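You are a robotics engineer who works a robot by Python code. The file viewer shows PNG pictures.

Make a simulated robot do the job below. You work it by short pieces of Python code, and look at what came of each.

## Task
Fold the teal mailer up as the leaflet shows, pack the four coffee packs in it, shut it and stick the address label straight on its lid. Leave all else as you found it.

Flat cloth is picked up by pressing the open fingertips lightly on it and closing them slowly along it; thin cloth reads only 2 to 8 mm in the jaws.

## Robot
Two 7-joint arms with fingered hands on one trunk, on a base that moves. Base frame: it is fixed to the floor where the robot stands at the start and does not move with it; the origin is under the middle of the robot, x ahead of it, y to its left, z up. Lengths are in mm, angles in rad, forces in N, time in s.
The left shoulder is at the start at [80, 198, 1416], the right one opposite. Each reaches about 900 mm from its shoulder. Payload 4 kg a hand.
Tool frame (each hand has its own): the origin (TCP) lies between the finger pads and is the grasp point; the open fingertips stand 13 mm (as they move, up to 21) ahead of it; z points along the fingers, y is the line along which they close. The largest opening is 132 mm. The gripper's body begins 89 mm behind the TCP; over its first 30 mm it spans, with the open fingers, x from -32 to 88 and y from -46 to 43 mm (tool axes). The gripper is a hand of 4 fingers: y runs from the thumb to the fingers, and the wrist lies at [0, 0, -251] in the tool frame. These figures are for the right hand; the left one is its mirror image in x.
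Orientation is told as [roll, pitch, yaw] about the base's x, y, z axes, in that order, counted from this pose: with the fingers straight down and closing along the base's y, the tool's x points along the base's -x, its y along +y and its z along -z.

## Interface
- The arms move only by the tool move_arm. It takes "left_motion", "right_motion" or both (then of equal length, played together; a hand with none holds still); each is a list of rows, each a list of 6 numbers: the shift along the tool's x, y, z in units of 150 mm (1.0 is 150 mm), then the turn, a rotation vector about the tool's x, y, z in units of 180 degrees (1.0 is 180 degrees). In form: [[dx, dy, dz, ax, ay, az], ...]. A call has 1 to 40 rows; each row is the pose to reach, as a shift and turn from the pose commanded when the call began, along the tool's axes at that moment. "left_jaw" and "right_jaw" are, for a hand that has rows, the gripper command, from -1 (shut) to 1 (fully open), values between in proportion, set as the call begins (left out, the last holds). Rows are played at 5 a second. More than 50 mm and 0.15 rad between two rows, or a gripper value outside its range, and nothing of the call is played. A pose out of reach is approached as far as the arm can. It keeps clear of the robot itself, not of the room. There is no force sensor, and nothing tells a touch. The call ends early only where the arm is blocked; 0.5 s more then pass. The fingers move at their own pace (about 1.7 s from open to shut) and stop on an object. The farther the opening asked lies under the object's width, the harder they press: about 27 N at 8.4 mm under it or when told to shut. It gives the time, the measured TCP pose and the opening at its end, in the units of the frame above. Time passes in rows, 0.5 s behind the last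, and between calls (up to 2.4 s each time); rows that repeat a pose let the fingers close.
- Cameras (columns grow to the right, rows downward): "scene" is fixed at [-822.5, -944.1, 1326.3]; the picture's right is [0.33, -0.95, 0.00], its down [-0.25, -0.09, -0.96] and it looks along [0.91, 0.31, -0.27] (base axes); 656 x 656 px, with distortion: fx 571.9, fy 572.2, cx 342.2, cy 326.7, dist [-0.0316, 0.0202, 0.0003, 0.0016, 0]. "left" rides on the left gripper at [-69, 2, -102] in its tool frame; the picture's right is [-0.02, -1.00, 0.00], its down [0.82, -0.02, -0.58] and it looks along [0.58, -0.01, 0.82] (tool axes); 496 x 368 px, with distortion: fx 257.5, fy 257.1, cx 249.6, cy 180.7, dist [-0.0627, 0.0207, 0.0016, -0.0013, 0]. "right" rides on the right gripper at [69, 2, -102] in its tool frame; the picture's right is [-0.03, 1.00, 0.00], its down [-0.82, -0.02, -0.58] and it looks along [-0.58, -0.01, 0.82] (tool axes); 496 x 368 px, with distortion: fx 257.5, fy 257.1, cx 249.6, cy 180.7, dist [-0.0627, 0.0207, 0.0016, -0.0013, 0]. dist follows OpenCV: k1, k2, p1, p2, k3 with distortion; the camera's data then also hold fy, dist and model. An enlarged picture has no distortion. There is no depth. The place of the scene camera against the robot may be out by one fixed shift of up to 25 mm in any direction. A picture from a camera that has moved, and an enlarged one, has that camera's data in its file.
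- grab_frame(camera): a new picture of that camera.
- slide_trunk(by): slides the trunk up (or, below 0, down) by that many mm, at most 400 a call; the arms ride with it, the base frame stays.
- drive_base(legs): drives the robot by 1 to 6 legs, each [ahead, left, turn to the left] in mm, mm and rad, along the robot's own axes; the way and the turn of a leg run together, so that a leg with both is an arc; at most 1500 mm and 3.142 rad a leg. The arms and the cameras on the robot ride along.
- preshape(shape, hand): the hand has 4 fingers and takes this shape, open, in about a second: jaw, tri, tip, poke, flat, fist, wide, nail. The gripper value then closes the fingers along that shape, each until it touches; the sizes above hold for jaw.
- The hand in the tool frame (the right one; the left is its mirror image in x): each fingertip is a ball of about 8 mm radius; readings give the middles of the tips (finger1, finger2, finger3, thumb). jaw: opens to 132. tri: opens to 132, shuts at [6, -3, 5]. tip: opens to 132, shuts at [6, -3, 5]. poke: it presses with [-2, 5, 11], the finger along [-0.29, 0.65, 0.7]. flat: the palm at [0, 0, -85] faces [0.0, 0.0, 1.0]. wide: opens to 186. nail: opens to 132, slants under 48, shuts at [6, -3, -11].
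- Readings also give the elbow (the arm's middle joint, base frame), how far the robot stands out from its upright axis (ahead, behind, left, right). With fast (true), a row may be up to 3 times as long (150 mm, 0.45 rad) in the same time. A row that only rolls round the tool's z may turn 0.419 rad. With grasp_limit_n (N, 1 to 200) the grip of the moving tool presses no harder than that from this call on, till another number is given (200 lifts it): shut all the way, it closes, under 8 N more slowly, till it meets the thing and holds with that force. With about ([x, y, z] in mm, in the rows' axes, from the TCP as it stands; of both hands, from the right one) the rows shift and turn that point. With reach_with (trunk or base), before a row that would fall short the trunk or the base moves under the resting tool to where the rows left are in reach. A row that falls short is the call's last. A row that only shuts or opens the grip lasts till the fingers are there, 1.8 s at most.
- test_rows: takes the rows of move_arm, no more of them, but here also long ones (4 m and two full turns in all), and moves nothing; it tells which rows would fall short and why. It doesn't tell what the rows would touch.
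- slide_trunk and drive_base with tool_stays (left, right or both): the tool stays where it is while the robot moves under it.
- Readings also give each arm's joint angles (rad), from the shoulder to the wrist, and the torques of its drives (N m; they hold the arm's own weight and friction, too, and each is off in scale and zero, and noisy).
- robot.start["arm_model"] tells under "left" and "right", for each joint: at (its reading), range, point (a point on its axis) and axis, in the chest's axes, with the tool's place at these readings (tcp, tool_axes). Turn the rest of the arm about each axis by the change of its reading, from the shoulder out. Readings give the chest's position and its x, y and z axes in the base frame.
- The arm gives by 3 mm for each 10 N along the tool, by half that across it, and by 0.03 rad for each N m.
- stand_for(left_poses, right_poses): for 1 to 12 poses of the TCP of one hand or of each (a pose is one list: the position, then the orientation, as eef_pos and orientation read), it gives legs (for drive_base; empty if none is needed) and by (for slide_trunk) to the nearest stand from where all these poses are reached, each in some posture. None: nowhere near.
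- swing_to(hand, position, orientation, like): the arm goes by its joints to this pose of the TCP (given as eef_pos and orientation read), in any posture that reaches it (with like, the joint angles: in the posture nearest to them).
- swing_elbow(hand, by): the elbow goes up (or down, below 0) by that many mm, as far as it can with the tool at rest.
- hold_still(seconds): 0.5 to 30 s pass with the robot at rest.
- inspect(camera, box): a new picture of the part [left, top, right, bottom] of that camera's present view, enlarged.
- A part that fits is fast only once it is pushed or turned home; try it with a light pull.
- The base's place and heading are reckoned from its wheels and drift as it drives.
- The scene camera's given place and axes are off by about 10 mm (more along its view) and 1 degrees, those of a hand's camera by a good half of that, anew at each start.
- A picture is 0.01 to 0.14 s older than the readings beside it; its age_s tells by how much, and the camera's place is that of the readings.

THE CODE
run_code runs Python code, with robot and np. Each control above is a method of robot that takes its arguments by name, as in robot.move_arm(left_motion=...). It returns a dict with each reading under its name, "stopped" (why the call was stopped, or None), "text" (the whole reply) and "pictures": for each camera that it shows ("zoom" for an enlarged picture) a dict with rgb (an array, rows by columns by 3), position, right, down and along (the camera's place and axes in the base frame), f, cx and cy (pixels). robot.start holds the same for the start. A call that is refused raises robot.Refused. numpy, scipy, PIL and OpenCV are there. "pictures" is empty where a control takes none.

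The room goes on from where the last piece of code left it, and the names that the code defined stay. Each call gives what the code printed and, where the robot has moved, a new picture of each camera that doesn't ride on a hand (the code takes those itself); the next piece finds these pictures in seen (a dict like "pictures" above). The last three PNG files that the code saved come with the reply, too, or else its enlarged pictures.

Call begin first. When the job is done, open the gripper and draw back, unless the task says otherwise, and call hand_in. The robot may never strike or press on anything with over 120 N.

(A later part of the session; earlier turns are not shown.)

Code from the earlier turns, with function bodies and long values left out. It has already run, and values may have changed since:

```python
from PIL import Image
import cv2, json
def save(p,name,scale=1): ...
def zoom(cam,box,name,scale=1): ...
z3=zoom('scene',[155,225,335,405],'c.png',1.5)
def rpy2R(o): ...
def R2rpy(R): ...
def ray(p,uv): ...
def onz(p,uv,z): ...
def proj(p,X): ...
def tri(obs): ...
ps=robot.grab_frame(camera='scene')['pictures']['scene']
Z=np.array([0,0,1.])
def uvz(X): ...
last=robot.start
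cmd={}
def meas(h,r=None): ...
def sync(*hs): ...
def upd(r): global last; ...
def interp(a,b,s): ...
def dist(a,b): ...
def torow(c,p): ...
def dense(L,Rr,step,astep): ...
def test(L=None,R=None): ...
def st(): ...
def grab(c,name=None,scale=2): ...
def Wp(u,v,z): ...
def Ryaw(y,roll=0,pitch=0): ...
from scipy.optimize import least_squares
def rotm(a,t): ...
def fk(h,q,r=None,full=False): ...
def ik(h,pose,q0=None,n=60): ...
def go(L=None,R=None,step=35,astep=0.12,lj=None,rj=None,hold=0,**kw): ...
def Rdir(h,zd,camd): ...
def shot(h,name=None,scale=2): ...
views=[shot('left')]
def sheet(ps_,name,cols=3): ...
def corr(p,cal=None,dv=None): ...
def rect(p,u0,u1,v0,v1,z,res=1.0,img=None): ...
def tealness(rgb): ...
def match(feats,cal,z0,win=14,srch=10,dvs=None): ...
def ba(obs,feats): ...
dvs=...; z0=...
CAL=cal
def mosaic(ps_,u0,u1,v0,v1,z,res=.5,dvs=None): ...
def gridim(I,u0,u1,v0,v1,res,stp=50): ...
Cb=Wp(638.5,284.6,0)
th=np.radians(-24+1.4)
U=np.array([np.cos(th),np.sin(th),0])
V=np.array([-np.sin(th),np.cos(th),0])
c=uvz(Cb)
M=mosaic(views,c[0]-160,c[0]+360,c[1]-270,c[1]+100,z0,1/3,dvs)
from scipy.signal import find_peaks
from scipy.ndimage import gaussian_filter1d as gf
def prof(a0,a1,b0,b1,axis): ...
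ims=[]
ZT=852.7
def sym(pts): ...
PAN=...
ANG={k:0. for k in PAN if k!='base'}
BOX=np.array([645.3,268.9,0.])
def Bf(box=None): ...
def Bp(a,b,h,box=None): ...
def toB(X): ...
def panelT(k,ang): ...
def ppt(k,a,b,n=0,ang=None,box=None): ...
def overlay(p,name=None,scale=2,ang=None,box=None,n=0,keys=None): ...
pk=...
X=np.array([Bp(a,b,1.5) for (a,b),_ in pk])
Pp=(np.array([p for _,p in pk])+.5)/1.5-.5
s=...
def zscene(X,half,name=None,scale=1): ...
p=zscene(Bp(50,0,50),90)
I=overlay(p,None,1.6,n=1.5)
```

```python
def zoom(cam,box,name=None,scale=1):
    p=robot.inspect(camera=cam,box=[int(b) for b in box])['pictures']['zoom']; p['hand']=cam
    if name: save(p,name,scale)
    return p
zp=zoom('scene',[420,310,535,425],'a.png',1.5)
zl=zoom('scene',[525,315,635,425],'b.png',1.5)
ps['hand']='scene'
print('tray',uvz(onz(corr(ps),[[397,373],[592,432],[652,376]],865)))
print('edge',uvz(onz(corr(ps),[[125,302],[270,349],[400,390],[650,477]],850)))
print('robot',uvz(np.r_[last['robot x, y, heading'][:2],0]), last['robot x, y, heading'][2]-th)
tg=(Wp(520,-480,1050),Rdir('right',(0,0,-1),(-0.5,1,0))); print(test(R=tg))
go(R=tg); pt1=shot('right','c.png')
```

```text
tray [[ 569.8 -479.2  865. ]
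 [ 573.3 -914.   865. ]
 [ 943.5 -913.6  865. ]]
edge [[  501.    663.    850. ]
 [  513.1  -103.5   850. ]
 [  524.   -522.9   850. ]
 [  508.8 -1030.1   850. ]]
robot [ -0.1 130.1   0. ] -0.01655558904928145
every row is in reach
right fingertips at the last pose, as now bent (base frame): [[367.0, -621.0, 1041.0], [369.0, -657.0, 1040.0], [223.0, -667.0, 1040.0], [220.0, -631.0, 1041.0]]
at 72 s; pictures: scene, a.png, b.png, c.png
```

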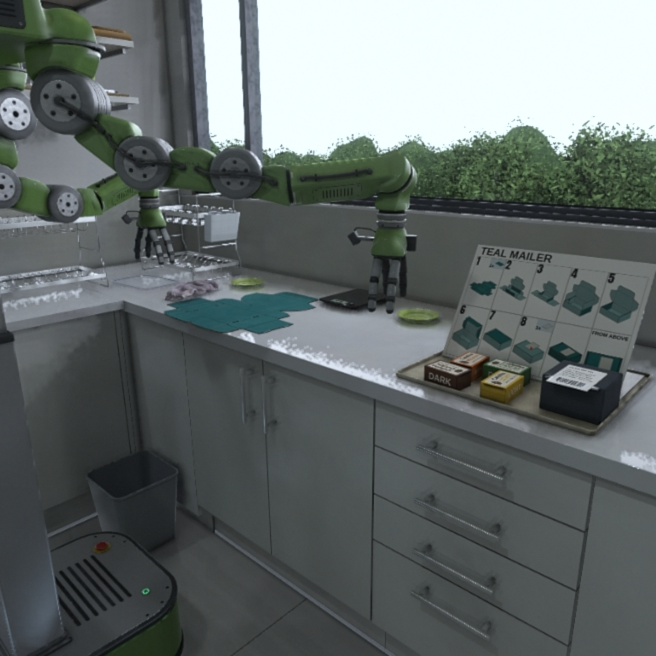

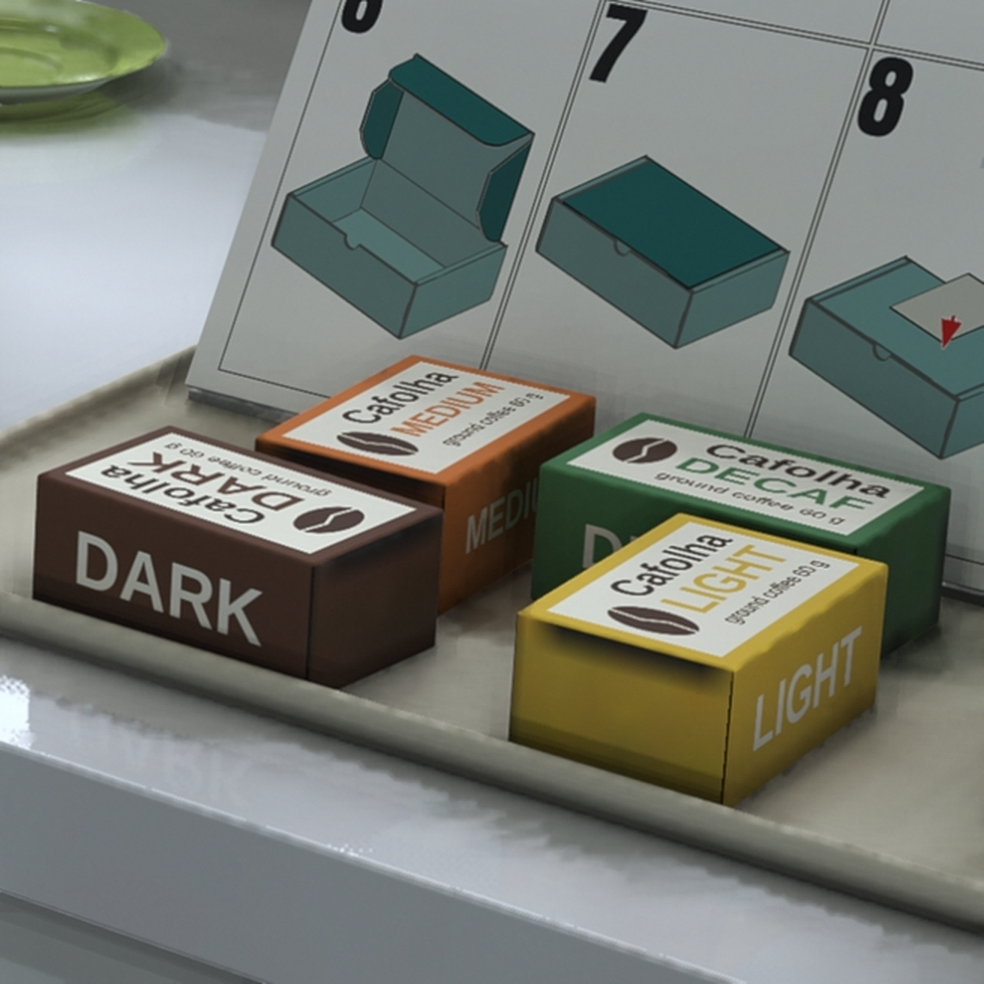

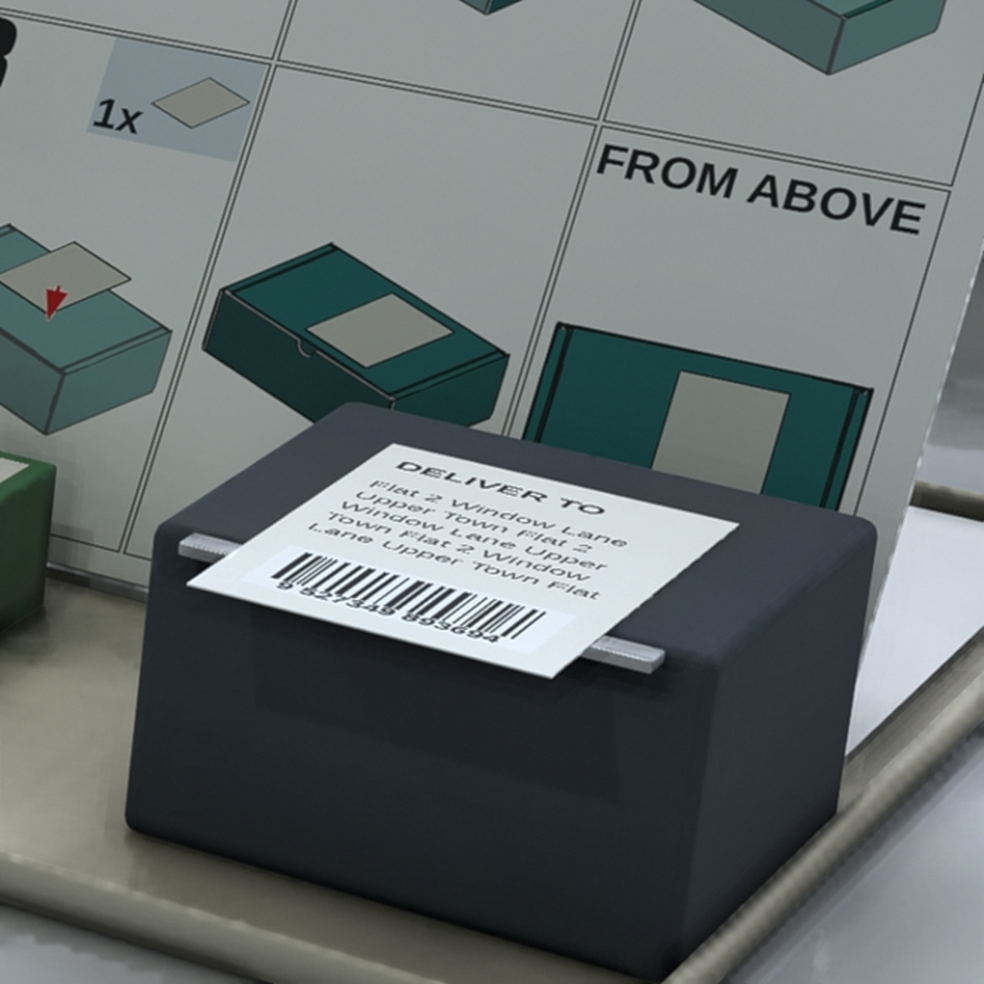

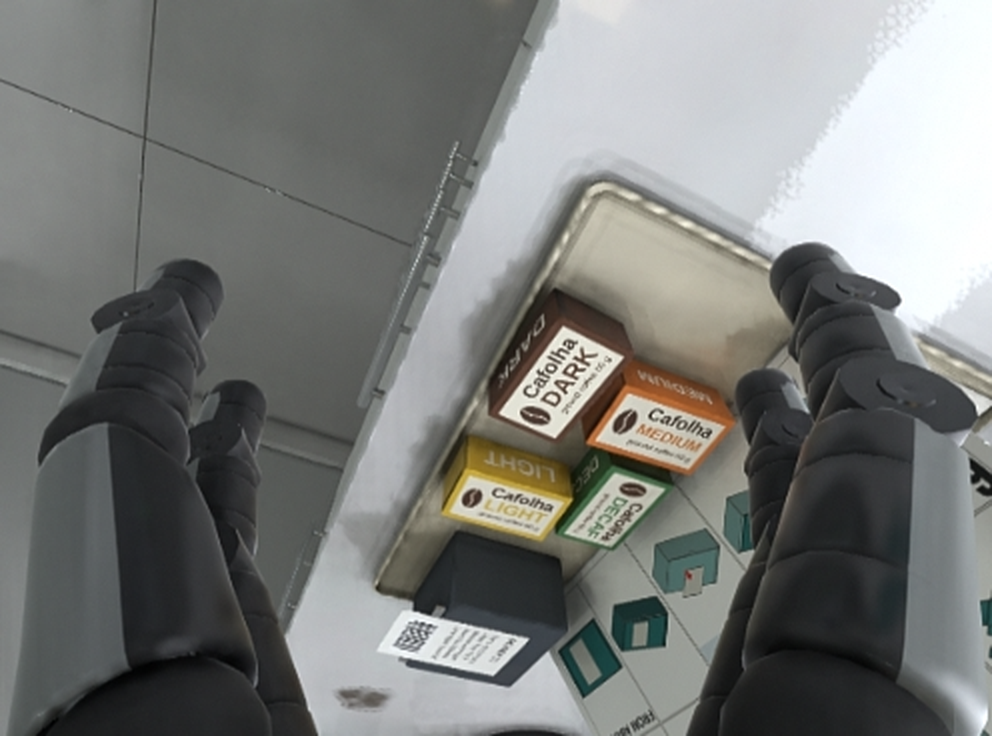

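```python
P0,Rm0=Wp(480,-200,1000),Rdir('right',(0,0,-1),(-1,0,0))
def onplane(p,uv,P,n):
    o,v=ray(corr(p),uv); return o+v*(((P-o)@n)/(v@n))[:,None]
def totool(p,uv,x): return (onplane(p,uv,P0+x*Rm0[:,0],Rm0[:,0])-P0)@Rm0
for q in ims: q['hand']='scene'
print('shut f1',totool(ims[0],[[287,226],[283,345],[305,425],[338,470]],18))
print('shut th',totool(ims[0],[[392,245],[408,370],[372,438],[357,470]],18))
print('shut f3',totool(ims[0],[[462,230],[473,352],[447,428],[420,455]],-18))
print('open f1',totool(p,np.array([[703,358],[667,440],[655,513],[654,565]])/1.6,18))
print('open f3',totool(p,np.array([[882,362],[920,467],[940,552],[943,606]])/1.6,-18))
print('nail f1',totool(ims[1],np.array([[930,228],[890,305],[918,388],[955,412]])-[656,0],18))
print('poke f1',totool(ims[3],np.array([[287,882],[245,975],[290,1038],[330,1030]])-[0,656],18))
print('poke th',totool(ims[3],np.array([[392,900],[383,1025],[385,1088],[372,1112]])-[0,656],10))
print('mm/px',np.linalg.norm(P0-corr(ims[0])['position'])/ims[0]['f'])
uv=proj(corr(ims[0]),[P0+Rm0@np.array([0,0,z]) for z in (0,-89,-105,-138,-180,-200)]); print(uv)
```

```text
shut f1 [[ 18.   31.2 -87. ]
 [ 18.   36.5 -37.6]
 [ 18.   24.5  -6.2]
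 [ 18.    5.    9.3]]
shut th [[ 18.  -31.4 -87.4]
 [ 18.  -38.7 -38.8]
 [ 18.  -16.3  -7.6]
 [ 18.   -6.6   7.2]]
shut f3 [[-18.  -32.7 -88.6]
 [-18.  -37.5 -40. ]
 [-18.  -21.2  -6. ]
 [-18.   -4.5   8.1]]
open f1 [[ 18.   34.  -86. ]
 [ 18.   59.4 -48. ]
 [ 18.   69.3 -15. ]
 [ 18.   71.5   8.2]]
open f3 [[-18.  -35.1 -88.1]
 [-18.  -56.3 -47.8]
 [-18.  -67.1 -14.2]
 [-18.  -68.3   8.2]]
nail f1 [[ 18.   39.4 -85.2]
 [ 18.   66.7 -49.8]
 [ 18.   50.9 -17.4]
 [ 18.   28.  -11. ]]
poke f1 [[ 18.   31.2 -87. ]
 [ 18.   60.  -44.9]
 [ 18.   32.9 -22.7]
 [ 18.    8.  -30. ]]
poke th [[ 10.  -22.4 -85.5]
 [ 10.  -15.  -34.2]
 [ 10.  -15.1  -8.4]
 [ 10.   -6.8   2.9]]
mm/px 0.4081628859846905
[[379.2 442. ]
 [372.7 225. ]
 [371.6 185.1]
 [369.1 102. ]
 [365.9  -5.5]
 [364.4 -57.4]]
at 72 s; pictures: none, as the robot has not moved
```

```python
def handsph(h,jaw=-1,shape='jaw'):
    s=(jaw+1)/2; S=[]; mx=1 if h=='right' else -1
    def chain(pts,rad):
        for i in range(len(pts)-1):
            for t in np.linspace(0,1,7): S.append(np.r_[np.array(pts[i])*(1-t)+np.array(pts[i+1])*t,rad[i]*(1-t)+rad[i+1]*t])
    for x in (18,-18):
        for sy in (1,-1):
            if shape=='poke':
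                if x==18 and sy==-1: chain([(18,-28,-87),(12,-18,-36),(7,-13,-10),(1,2,5.7)],[11,11,10,8])
                else: chain([(x,31*sy,-87),(x,59*sy,-45),(x,33*sy,-23),(x,9*sy,-31)],[11,11,10,8])
            else: chain([(x,31*sy,-87),(x,(38+20*s)*sy,-38-9*s),(x,(22+47*s)*sy,-9-6*s),(x,(6+68*s)*sy,5)],[11,11,10,8])
    for x in (-14,14):
        for y in (-28,0,28): S.append([x,y,-105,19]); S.append([x*.8,y*.7,-128,20])
    for z in (-150,-170,-190,-210): S.append([0,0,z,33])
    S.append([0,0,-245,48]); S.append([71,2,-113,21]); S.append([48,2,-118,10])
    S=np.array(S,float); S[:,0]*=mx; return S
def wsph(h,pose,jaw=-1,shape='jaw'):
    S=handsph(h,jaw,shape); return S[:,:3]@pose[1].T+pose[0],S[:,3]
def polyd(P2,poly):
    poly=np.array(poly,float); A=poly; B_=np.roll(poly,-1,0); d=B_-A
    t=np.clip(((P2[:,None]-A)*d).sum(-1)/np.maximum((d*d).sum(-1),1e-9),0,1); D=np.linalg.norm(P2[:,None]-A-t[...,None]*d,axis=-1).min(1)
    x,y=P2[:,:1],P2[:,1:]; ins=(((A[:,1]>y)!=(B_[:,1]>y))&(x<d[:,0]*(y-A[:,1])/np.where(d[:,1]==0,1e-9,d[:,1])+A[:,0])).sum(1)%2==1
    return np.where(ins,0,D)
EDGE=517
def clear(h,pose,jaw=-1,ang=None,shape='jaw',keys=None,thr=12):
    C,r=wsph(h,pose,jaw,shape); Cb_=toB(C); out={}
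    for k in keys or PAN:
        Rk,t=panelT(k,ANG if ang is None else ang); Lc=(Cb_-t)@Rk
        d=(np.hypot(polyd(Lc[:,:2],PAN[k][3]),Lc[:,2])-r-1.5).min()
        if d<thr: out[k]=round(float(d),1)
    W_=uvz(C); d=(np.hypot(np.maximum(EDGE-W_[:,0],0),np.maximum(W_[:,2]-(ZT-3),0))-r).min()
    if d<thr: out['counter']=round(float(d),1)
    return out
def hclear(pl_,pr_,jl=-1,jr=-1,sl='jaw',sr='jaw'):
    A,ra=wsph('left',pl_,jl,sl); B_,rb=wsph('right',pr_,jr,sr); return round(float((np.linalg.norm(A[:,None]-B_,axis=-1)-ra[:,None]-rb).min()),1)
def tips(h):
    P,Rm=meas(h); return np.array(last[h+'_fingertips'])@Rm.T+P
go(R=(Wp(430,-200,1000),Rdir('right',(0,0,-1),(-1,0,0))))
RL=Rdir('left',(0,0,-1),(-1,0,0))
sync('left'); go(L=[(Bp(30,0,120),RL),(Bp(30,0,30),RL)],step=25)
for h_ in (22,19,17,15,14,13,12):
    go(L=(Bp(30,0,h_),RL),hold=1)
    print(h_,toB(meas('left')[0]),toB(tips('left'))[:,2],np.round(last['left_joint torques'],1)[1:4])
```

```text
NOTE ['left hand out of reach, approached as far as the arm can: row 13 (row 13: the arm is stretched; short by 14.0 mm and 0.0 rad)']
ENDED EARLY {'left': [37.968, 0.008]}
Traceback (most recent call last):
  File "code18", line 41, in <module>
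    sync('left'); go(L=[(Bp(30,0,120),RL),(Bp(30,0,30),RL)],step=25)
                  ~~^^^^^^^^^^^^^^^^^^^^^^^^^^^^^^^^^^^^^^^^^^^^^^^^
  File "code8", line 49, in go
    print('ENDED EARLY',{h:np.round(dist(cmd[h],meas(h)),3).tolist() for h in out}); sync(*out.keys()); raise RuntimeError('move ended early')
                                                                                                        ^^^^^^^^^^^^^^^^^^^^^^^^^^^^^^^^^^^^^^
RuntimeError: move ended early
at 77 s; pictures: scene
```

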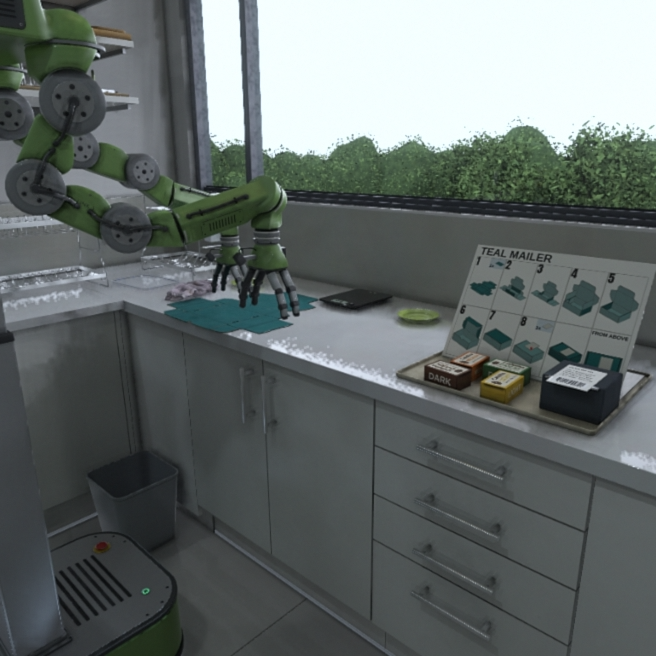

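```python
st()
import copy
def reach(h,pose,dz=0,q0=None):
    q,e,a=ik(h,(pose[0]-[0,0,dz],pose[1]),q0,n=80); return e<1.5 and a<.01
cz=last['chest position'][2]
for chest in (1400,1360,1320,1280):
    print(chest)
    for u in (520,570,620,680):
        ok=[z for z in range(860,1160,20) if reach('left',(Wp(u,130,z),RL),chest-cz)]
        print('  u',u,ok[:1],ok[-1:])
```

```text
left uvz [677.6 268.9 919.1] err [0. 0. 0.] aerr 0.000 grip 131.7 q [-0.08, 1.12, -0.11, 0.25, 0.44, -1.49, -1.04]
right uvz [ 429.8 -202.2  998.4] err [-0.2 -2.2 -1.6] aerr 0.010 grip 131.9 q [0.35, -0.49, 1.34, 1.0, 2.26, 2.36, 0.32]
t 77.3 base [49.9, 120.2, -0.411] chest [55.4, 116.1, 1432.0]
1400
  u 520 [860] [1140]
  u 570 [860] [1140]
  u 620 [860] [1140]
  u 680 [980] [1140]
1360
  u 520 [860] [1120]
  u 570 [860] [1140]
  u 620 [860] [1140]
  u 680 [940] [1140]
1320
  u 520 [860] [1080]
  u 570 [860] [1140]
  u 620 [860] [1140]
  u 680 [900] [1140]
1280
  u 520 [860] [1040]
  u 570 [860] [1100]
  u 620 [860] [1140]
  u 680 [860] [1140]
at 77 s; pictures: none, as the robot has not moved
```

```python
go(L=(Bp(30,0,150),RL),R=(Wp(430,-200,1050),Rdir('right',(0,0,-1),(-1,0,0))))
upd(robot.slide_trunk(by=-90)); sync(); st()
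go(L=[(Bp(30,0,30),RL)],step=25)
for h_ in (22,19,17,15,14,13,12):
    go(L=(Bp(30,0,h_),RL),hold=1)
    print(h_,toB(meas('left')[0]),toB(tips('left'))[:,2],np.round(last['left_joint torques'],1)[1:4])
```

```text
left uvz [674.7 270.9 914.3] err [0. 0. 0.] aerr 0.000 grip 131.7 q [-0.08, 0.79, 0.21, 0.69, 0.7, -2.08, -0.77]
right uvz [ 428.6 -199.4  957.2] err [0. 0. 0.] aerr 0.000 grip 131.9 q [0.35, -0.53, 1.51, 0.95, 2.14, 2.53, 0.2]
t 80.0 base [49.9, 120.2, -0.411] chest [55.3, 118.4, 1343.6]
22 [28.6 -2.1 21.8] [16.1 16.7 16.9 17.1] [19.6 13.7  5.7]
19 [28.7 -1.2 18.2] [12.5 13.1 13.3 13.5] [19.9 14.   5.9]
17 [27.8 -1.7 17.5] [11.7 12.4 12.7 12.8] [19.7 13.2  5.7]
15 [28.1 -1.5 15.9] [10.2 10.8 11.  11.2] [20.1 13.8  5.8]
14 [28.6 -2.1 14.8] [ 9.1  9.7  9.9 10.1] [19.4 13.5  5.6]
13 [28.9 -2.3 14.4] [8.8 9.5 9.4 9.5] [19.4 12.8  5.2]
12 [29.3 -1.9 13.8] [8.2 8.9 8.8 8.9] [19.4 12.6  5.1]
at 85 s; pictures: scene
```

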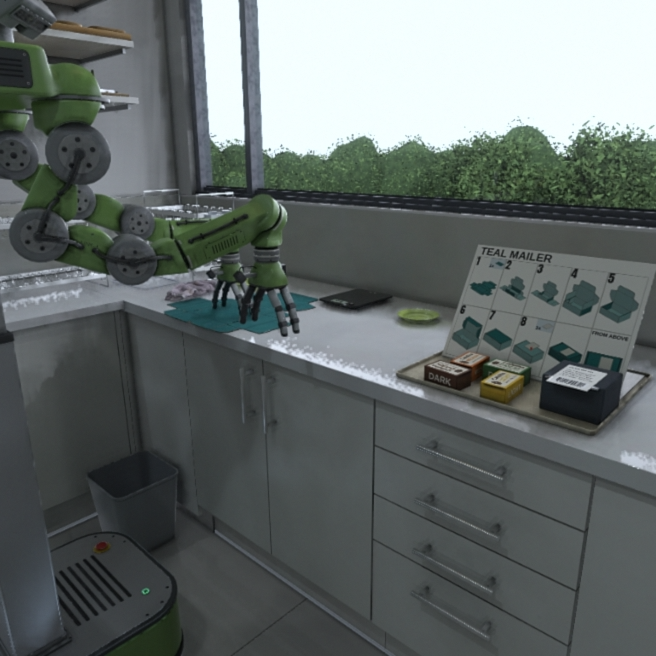

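```python
go(L=(Bp(30,0,9.5),RL),hold=1)
print(toB(meas('left')[0]),toB(tips('left'))[:,2],np.round(last['left_joint torques'],1)[1:4])
go(L=(Bp(-10,-15,9.5),RL),step=8)
print(toB(meas('left')[0]),toB(tips('left'))[:,2],np.round(last['left_joint torques'],1)[1:4])
overlay(zscene(Bp(50,0,50),90),'a.png',1.6,box=BOX+[-40,-15,0],n=1.5);
```

```text
[29.1 -2.9 14. ] [8.4 9.1 9.  8.7] [18.  11.2  4.4]
[ -8.9 -16.7  14.3] [8.7 9.6 9.3 8.9] [14.1  9.4  3.1]
at 87 s; pictures: scene, a.png
```

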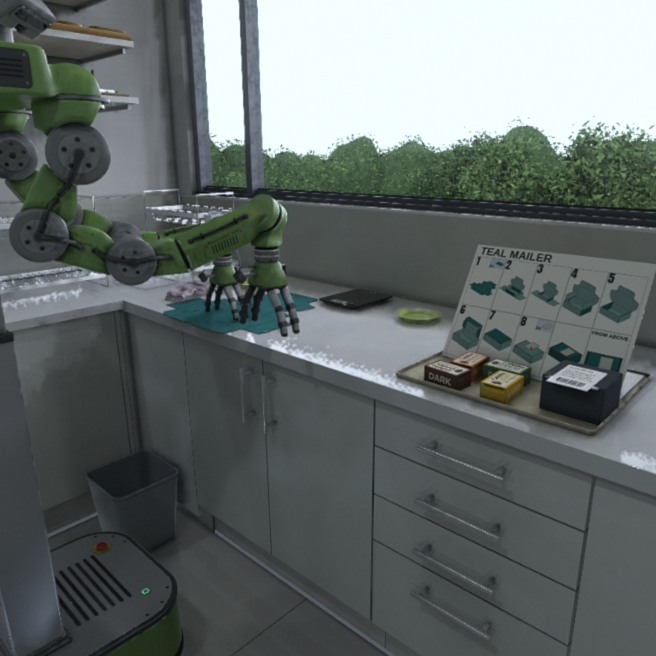

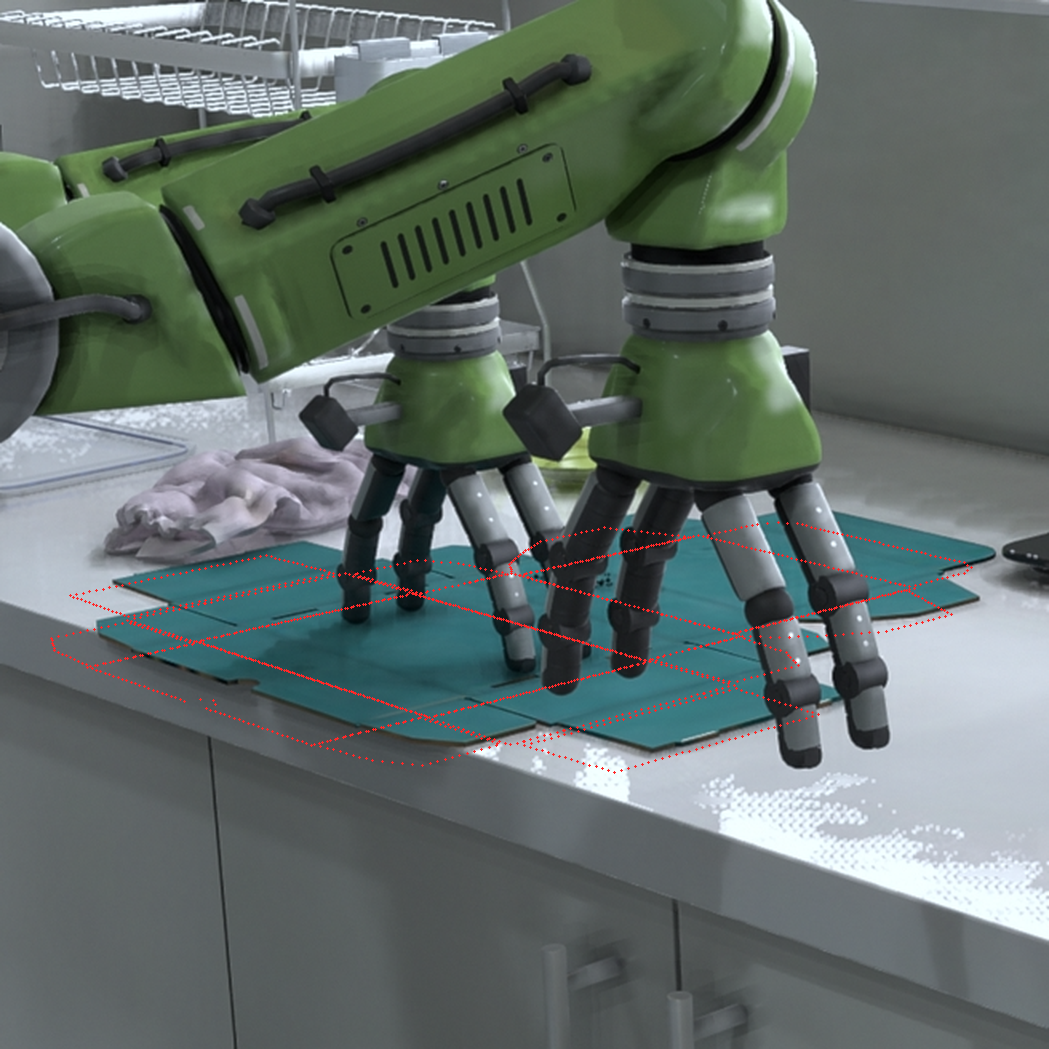

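```python
from scipy.spatial import cKDTree
JAW={'left':1,'right':1}
def handmask(p,pad=7):
    q=corr(p); m=np.zeros(p['rgb'].shape[:2],np.uint8)
    for h,(pose,w,shp) in p.get('hands',{}).items():
        C,r=wsph(h,pose,np.clip(w/66-1,-1,1),shp if shp=='poke' else 'jaw'); d=C-q['position']; dz=d@q['along']; ok=(dz>12)&(dz>0.45*np.linalg.norm(d,axis=1))
        if h==p.get('hand'): ok&=np.linalg.norm(d,axis=1)>45
        if ok.any():
            for (x,y),rr in zip(proj(q,C[ok]),(r[ok]+pad*0.5)*q['f']/dz[ok]+3):
                if abs(x)<3000 and abs(y)<3000: cv2.circle(m,(int(x),int(y)),int(rr),255,-1)
    return m
def tag(p,h):
    p['hand']=h; p['hands']={k:(meas(k),last[k+'_grip_width'],last[k+'_shape']) for k in ('left','right')}; return p
def shot(h,name=None,scale=2): return tag(grab(h,name,scale),h)
_zs=zscene
def zs(X=None,half=75): return tag(_zs(Bp(20,0,70) if X is None else X,half),'scene')
def tealmask(p):
    a=cv2.GaussianBlur(np.asarray(p['rgb']).astype(np.float32),(0,0),0.6); r,g,b=a[...,0],a[...,1],a[...,2]
    return ((g-r>0.22*g+3)&(b-r>0.2*g+2)&(g>35)).astype(np.uint8)
def contour(p):
    m=tealmask(p); m=cv2.morphologyEx(m,cv2.MORPH_OPEN,np.ones((2,2)),anchor=(0,0)) if False else m
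    cs,_=cv2.findContours(m,cv2.RETR_EXTERNAL,cv2.CHAIN_APPROX_NONE); cs=[c for c in cs if len(c)>80]
    if not cs: return np.zeros((0,2))
    P=np.vstack(cs).reshape(-1,2); hm=handmask(p); H,W_=m.shape
    return P[(hm[P[:,1],P[:,0]]==0)&(P[:,0]>1)&(P[:,1]>1)&(P[:,0]<W_-2)&(P[:,1]<H-2)].astype(float)
def modeledges(ang,box,keys=None,n=0):
    o,Rb=Bf(box); A=[];B_=[]
    for k in keys or PAN:
        Rk,t=panelT(k,ang); P=np.c_[np.array(PAN[k][3],float),np.full(len(PAN[k][3]),n)]; P=(P@Rk.T+t)@Rb.T+o; A.append(P);B_.append(np.roll(P,-1,0))
    return np.vstack(A),np.vstack(B_)
def rayseg(o,v,A,B_):
    # angular distance from rays v to segments
    a=A-o;b=B_-o;a/=np.linalg.norm(a,axis=1,keepdims=True);b/=np.linalg.norm(b,axis=1,keepdims=True); n=np.cross(a,b); n/=np.linalg.norm(n,axis=1,keepdims=True)+1e-12
    ins=(v@np.cross(n,a).T>0)&(v@np.cross(b,n).T>0); de=np.sqrt(np.maximum(2-2*np.maximum(v@a.T,v@b.T),0))
    return np.where(ins,abs(v@n.T),de).min(1)
def fit(pics,free=(),boxfree=True,n=0,keys=None,apply=True,sub=2):
    global BOX
    D=[]
    for p in pics:
        q=corr(p); P=contour(p)[::sub]
        if len(P): D.append((*ray(q,P),np.linalg.norm(q['position']-Bp(0,0,30))*(0.7 if p['hand']=='scene' else 1)))
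    def un(x):
        ang=dict(ANG); ang.update(zip(free,x[3:])); return ang,(x[:3] if boxfree else BOX)
    x0=np.r_[BOX,[ANG[k] for k in free]]; x=x0.copy()
    def res(x):
        A,B_=modeledges(*un(x),keys,n); return np.concatenate([rayseg(o,v,A,B_)*w for o,v,w in D]+[(x-x0)*0.02])
    for fs in (6,2.5,1.2):
        s=least_squares(res,x,loss='cauchy',f_scale=fs,diff_step=None,max_nfev=25); x=s.x
    ang,box=un(x); print('fit box',np.round(box,1),{k:round(float(ang[k]),1) for k in free},'med %.2f'%np.median(s.fun[:-len(x)]),'inl %.2f'%np.mean(s.fun[:-len(x)]<2))
    if apply: BOX=np.array(box); ANG.update(ang)
go(L=[(Bp(-10,-15,40),RL),(Bp(-90,0,140),RL)])
pl=shot('left'); pz=zs(); fit([pl],n=1.5,apply=False); fit([pl,pz],n=1.5)
overlay(pl,'a.png',n=1.5)
print('edge',uvz(onz(corr(views[0] if 0 else pl),[[20,60],[60,60]],850)))
```

```text
fit box [642.4 268.1   0. ] {} med 0.28 inl 0.98
fit box [642.2 268.1   0. ] {} med 0.33 inl 0.99
edge [[533.9  61.7 850. ]
 [533.6  98.6 850. ]]
at 89 s; pictures: scene, a.png
```

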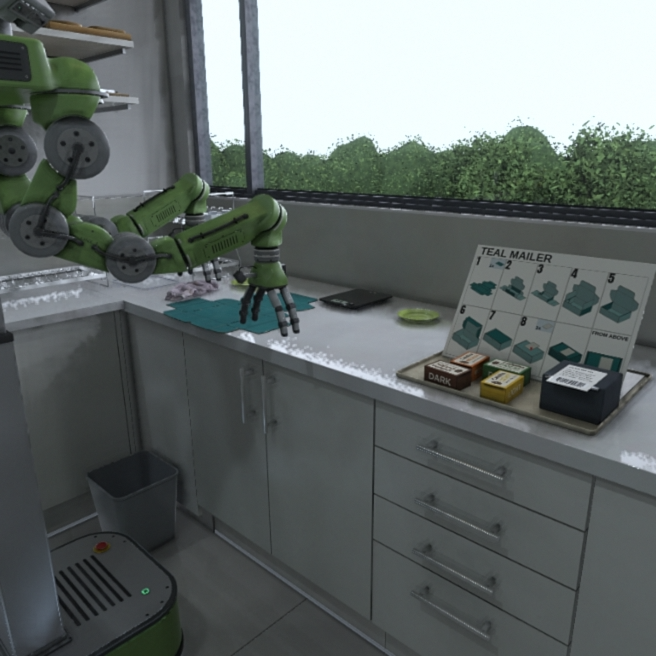

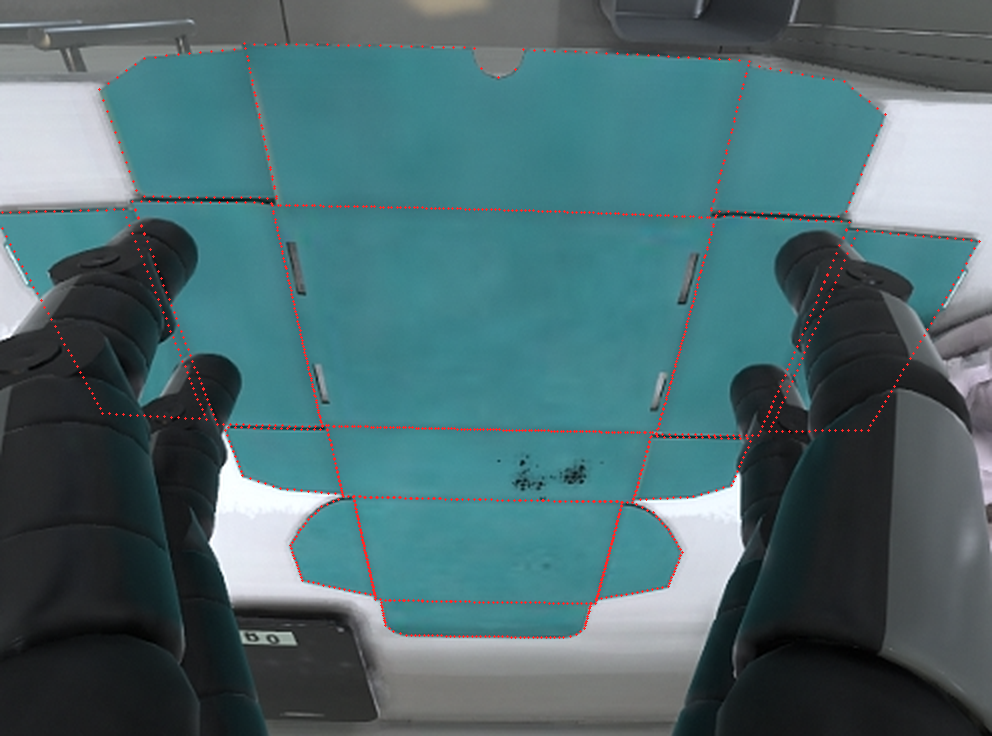

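```python
zoom('left',[240,205,310,265],'b.png')
go(L=(Wp(560,420,1010),RL))
RH=Rdir('right',(1,0,0),(0,-1,0))
way=[(Wp(430,-50,960),Rdir('right',(1,0,-1),(-1,-1,-1))),(Wp(440,150,ZT-1.5+20),RH),(Bp(-185,-35,0),RH)]
print(test(R=way))
for c_ in (1,-1):
    RH2=Rdir('right',(1,0,0),(0,c_,0)); print(c_,ik('right',(Bp(-140,-35,0),RH2)))
```

```text
every row is in reach
right fingertips at the last pose, as now bent (base frame): [[511.0, 19.0, 779.0], [525.0, 52.0, 779.0], [526.0, 52.0, 927.0], [511.0, 20.0, 927.0]]
1 (array([-0.5, -0. , -0.4,  2.1,  2.8,  0.5,  3. ]), np.float64(140.04754936268947), np.float64(0.5811423217001542))
-1 (array([-1.1,  0.2,  0.1,  0.7,  0.9,  1.4,  1.9]), np.float64(0.023366957696466937), np.float64(4.052211767509595e-05))
at 91 s; pictures: scene, b.png
```

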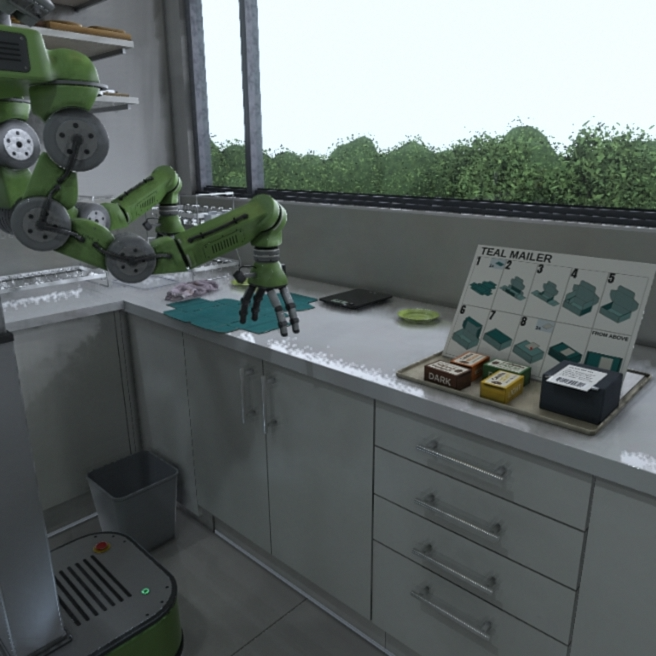

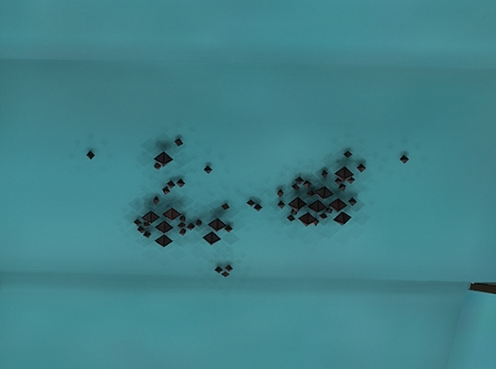

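```python
sync('right')
go(R=way,rj=-0.55); st()
go(R=(Bp(-155,-35,0),RH),step=10); st(); print(toB(tips('right')), last['right_fingertips'])
pr=shot('right'); overlay(pr,'a.png',n=0)
pz=zs(Bp(-130,-35,0),55); save(pz,'b.png',1.5)
```

```text
left uvz [ 558.6  420.  1013.5] err [-1.4  0.   3.5] aerr 0.003 grip 132.0 q [0.2, 0.1, 1.14, 0.74, 1.08, -2.62, -0.69]
right uvz [459.8 232.8 853.8] err [ 2.5 -0.3  2.6] aerr 0.007 grip 29.4 q [-1.18, 0.09, 0.09, 0.87, 0.94, 1.46, 1.72]
t 97.7 base [49.9, 120.2, -0.411] chest [55.0, 120.0, 1363.3]
left uvz [ 558.7  420.  1013.4] err [-1.3 -0.   3.4] aerr 0.003 grip 132.0 q [0.2, 0.1, 1.15, 0.74, 1.08, -2.62, -0.69]
right uvz [488.  232.7 853.8] err [ 0.8 -0.3  2.6] aerr 0.004 grip 29.4 q [-1.1, 0.14, 0.07, 0.82, 0.91, 1.38, 1.78]
t 98.6 base [49.9, 120.2, -0.411] chest [55.2, 119.9, 1363.3]
[[-149.5  -52.6  -20.4]
 [-149.5  -17.   -20. ]
 [-149.6  -18.    25.7]
 [-149.3  -53.9   25.5]] [[17.2, 23.0, 4.6], [-18.4, 22.6, 4.6], [-17.4, -23.1, 4.7], [18.5, -22.9, 5.0]]
at 99 s; pictures: scene, a.png, b.png
```

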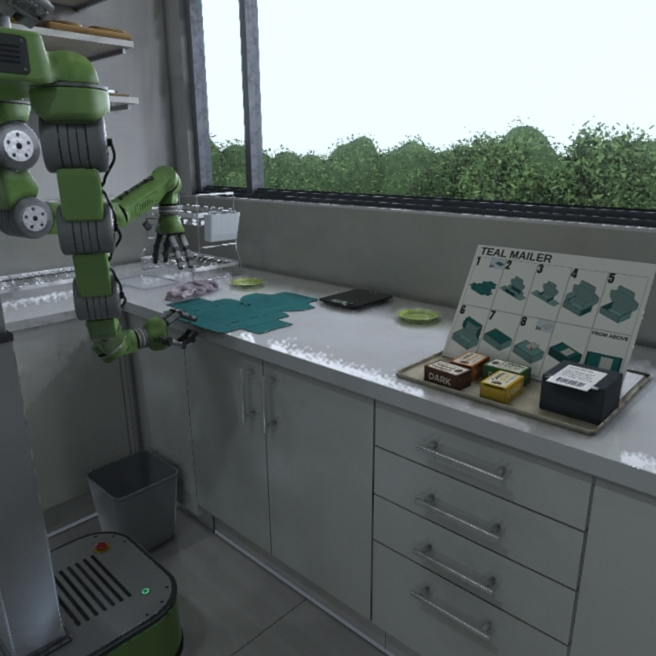

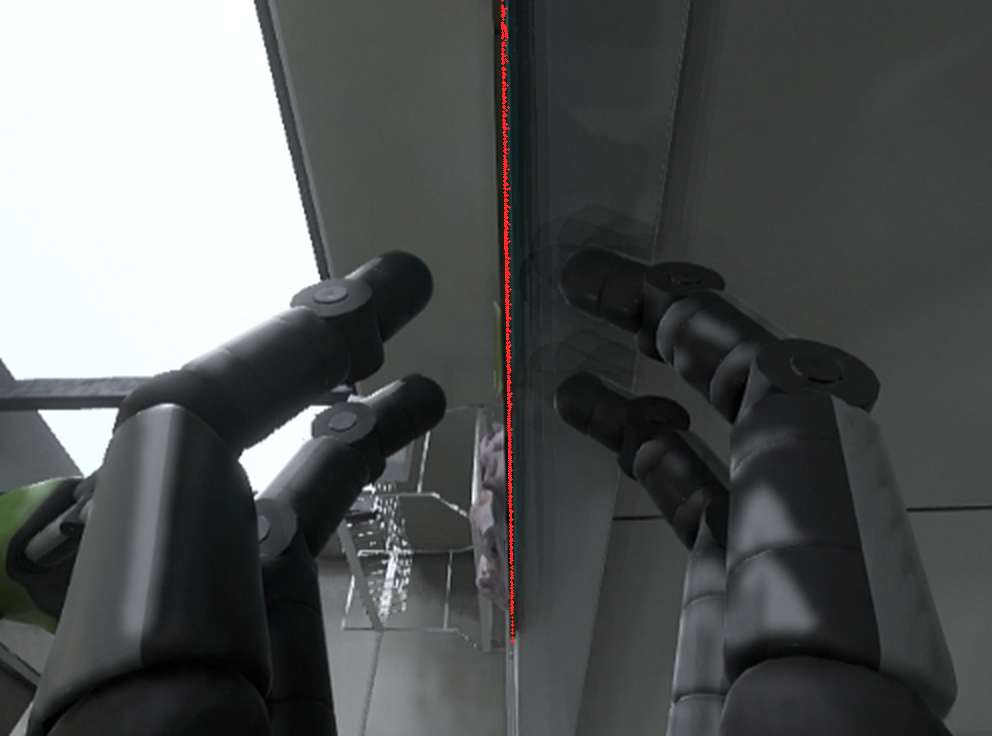

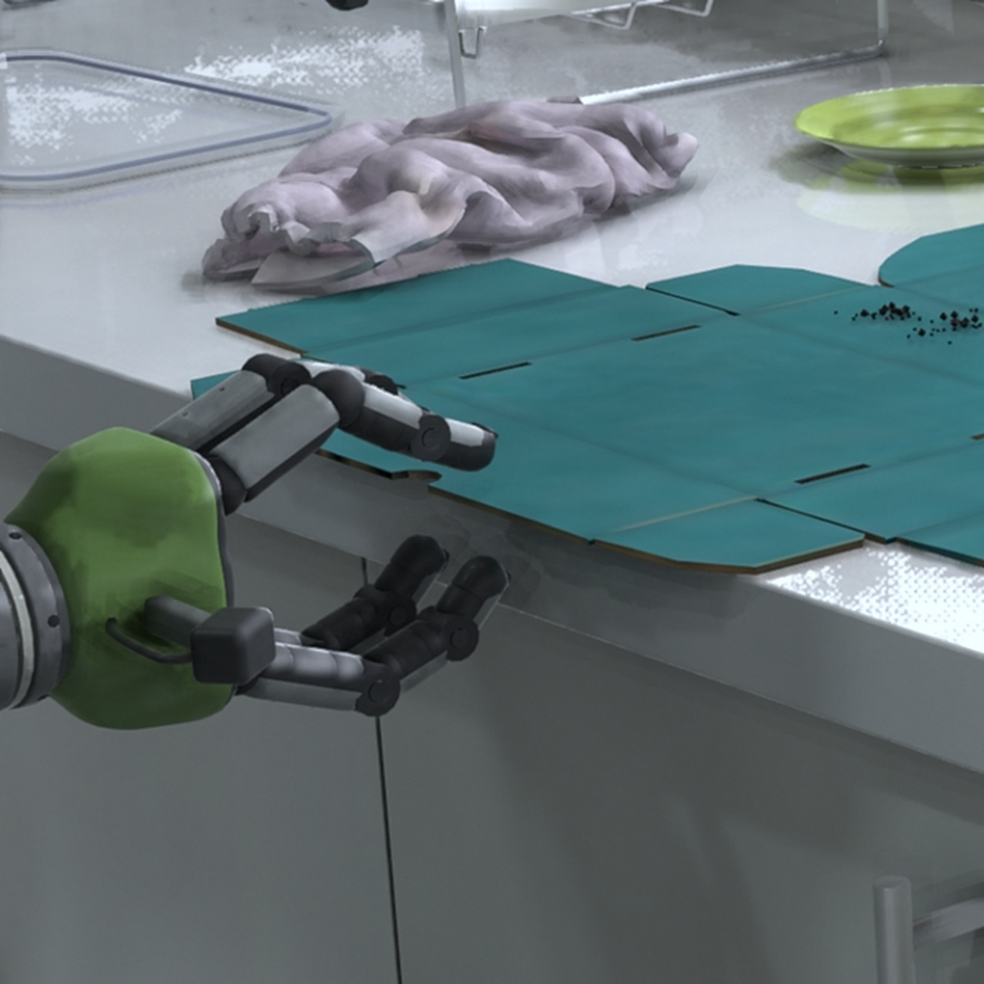

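```python
def settle(*hs,**kw):
    t={h:cmd[h] for h in hs}; sync(*hs); go(L=t.get('left'),R=t.get('right'),**kw)
settle('right')
go(R=(Bp(-140,-35,0.5),RH),step=6); st()
go(rj=-1,grasp_limit_n=15); print(last['right_grip_width'],toB(tips('right')))
go(R=(Bp(-170,-35,0.5),RH),step=6); print(last['right_grip_width'])
BOX[0]-=30; pl=shot('left'); pz=zs(); fit([pl,pz],n=1.5); overlay(pz,'a.png',1.5,n=1.5);
```

```text
left uvz [ 558.3  420.  1013.6] err [-1.7 -0.   3.6] aerr 0.003 grip 132.0 q [0.2, 0.1, 1.14, 0.74, 1.08, -2.62, -0.69]
right uvz [501.5 232.6 851.3] err [-0.7 -0.5 -0.4] aerr 0.004 grip 29.7 q [-1.07, 0.18, 0.05, 0.78, 0.9, 1.34, 1.81]
t 100.4 base [49.9, 120.2, -0.411] chest [54.7, 120.2, 1363.3]
1.4 [[-135.4  -53.5   -7.5]
 [-136.2  -17.7   -6.5]
 [-134.9  -17.8    6.9]
 [-136.9  -52.3    7. ]]
1.3
fit box [612.6 265.5  -0.8] {} med 0.37 inl 0.97
at 104 s; pictures: scene, a.png
```

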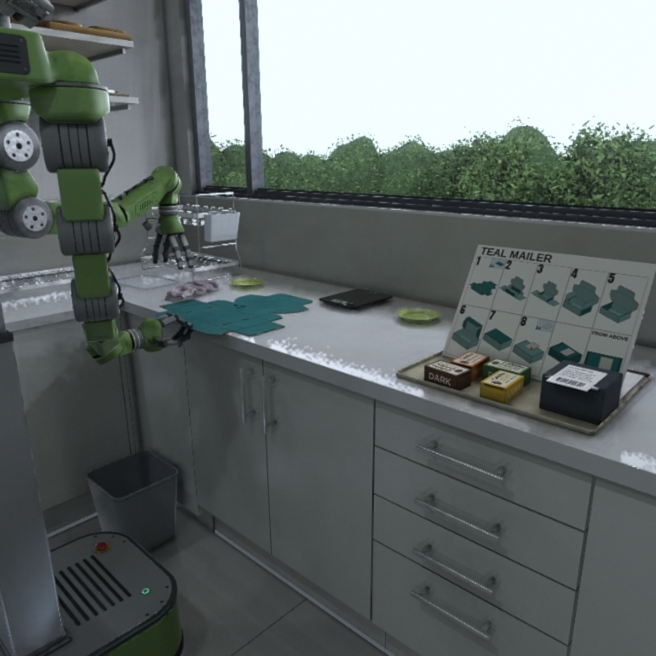

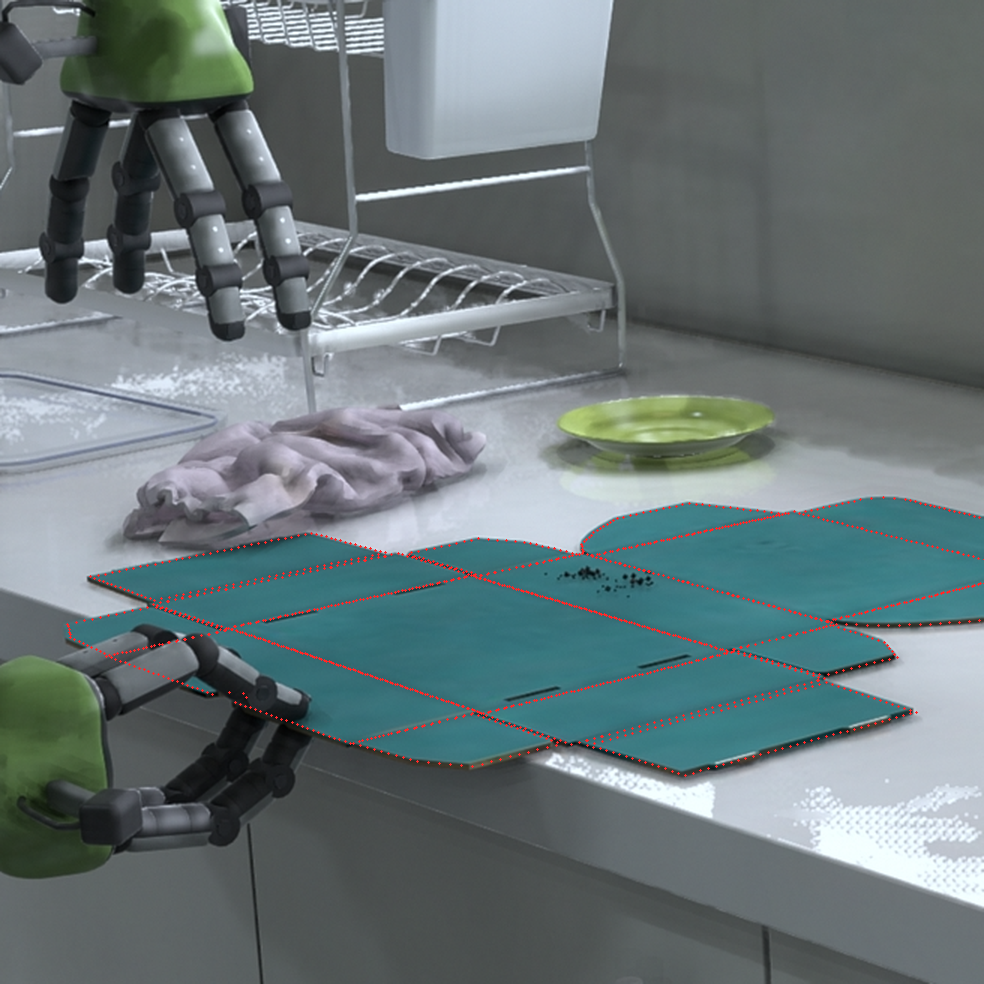

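```python
go(rj=-0.7); sync('right')
go(R=(Bp(-122,-35,0.5),RH),step=8); go(rj=-1,grasp_limit_n=20); print(last['right_grip_width'])
p0=cmd['right'][0]; du=565-BOX[0]; dv=130-BOX[1]
go(R=[(p0+du*U,RH),(p0+du*U+dv*V,RH)],step=12)
BOX[:2]=565,130
go(L=(Wp(520,200,1010),RL))
pl=shot('left'); pz=zs(); fit([pl,pz],n=1.5); overlay(pz,'a.png',1.5,n=1.5);overlay(pl,'b.png',2,n=1.5);
```

```text
0.3
fit box [564.1 133.4   0.5] {} med 0.28 inl 0.98
at 113 s; pictures: scene, a.png, b.png
```

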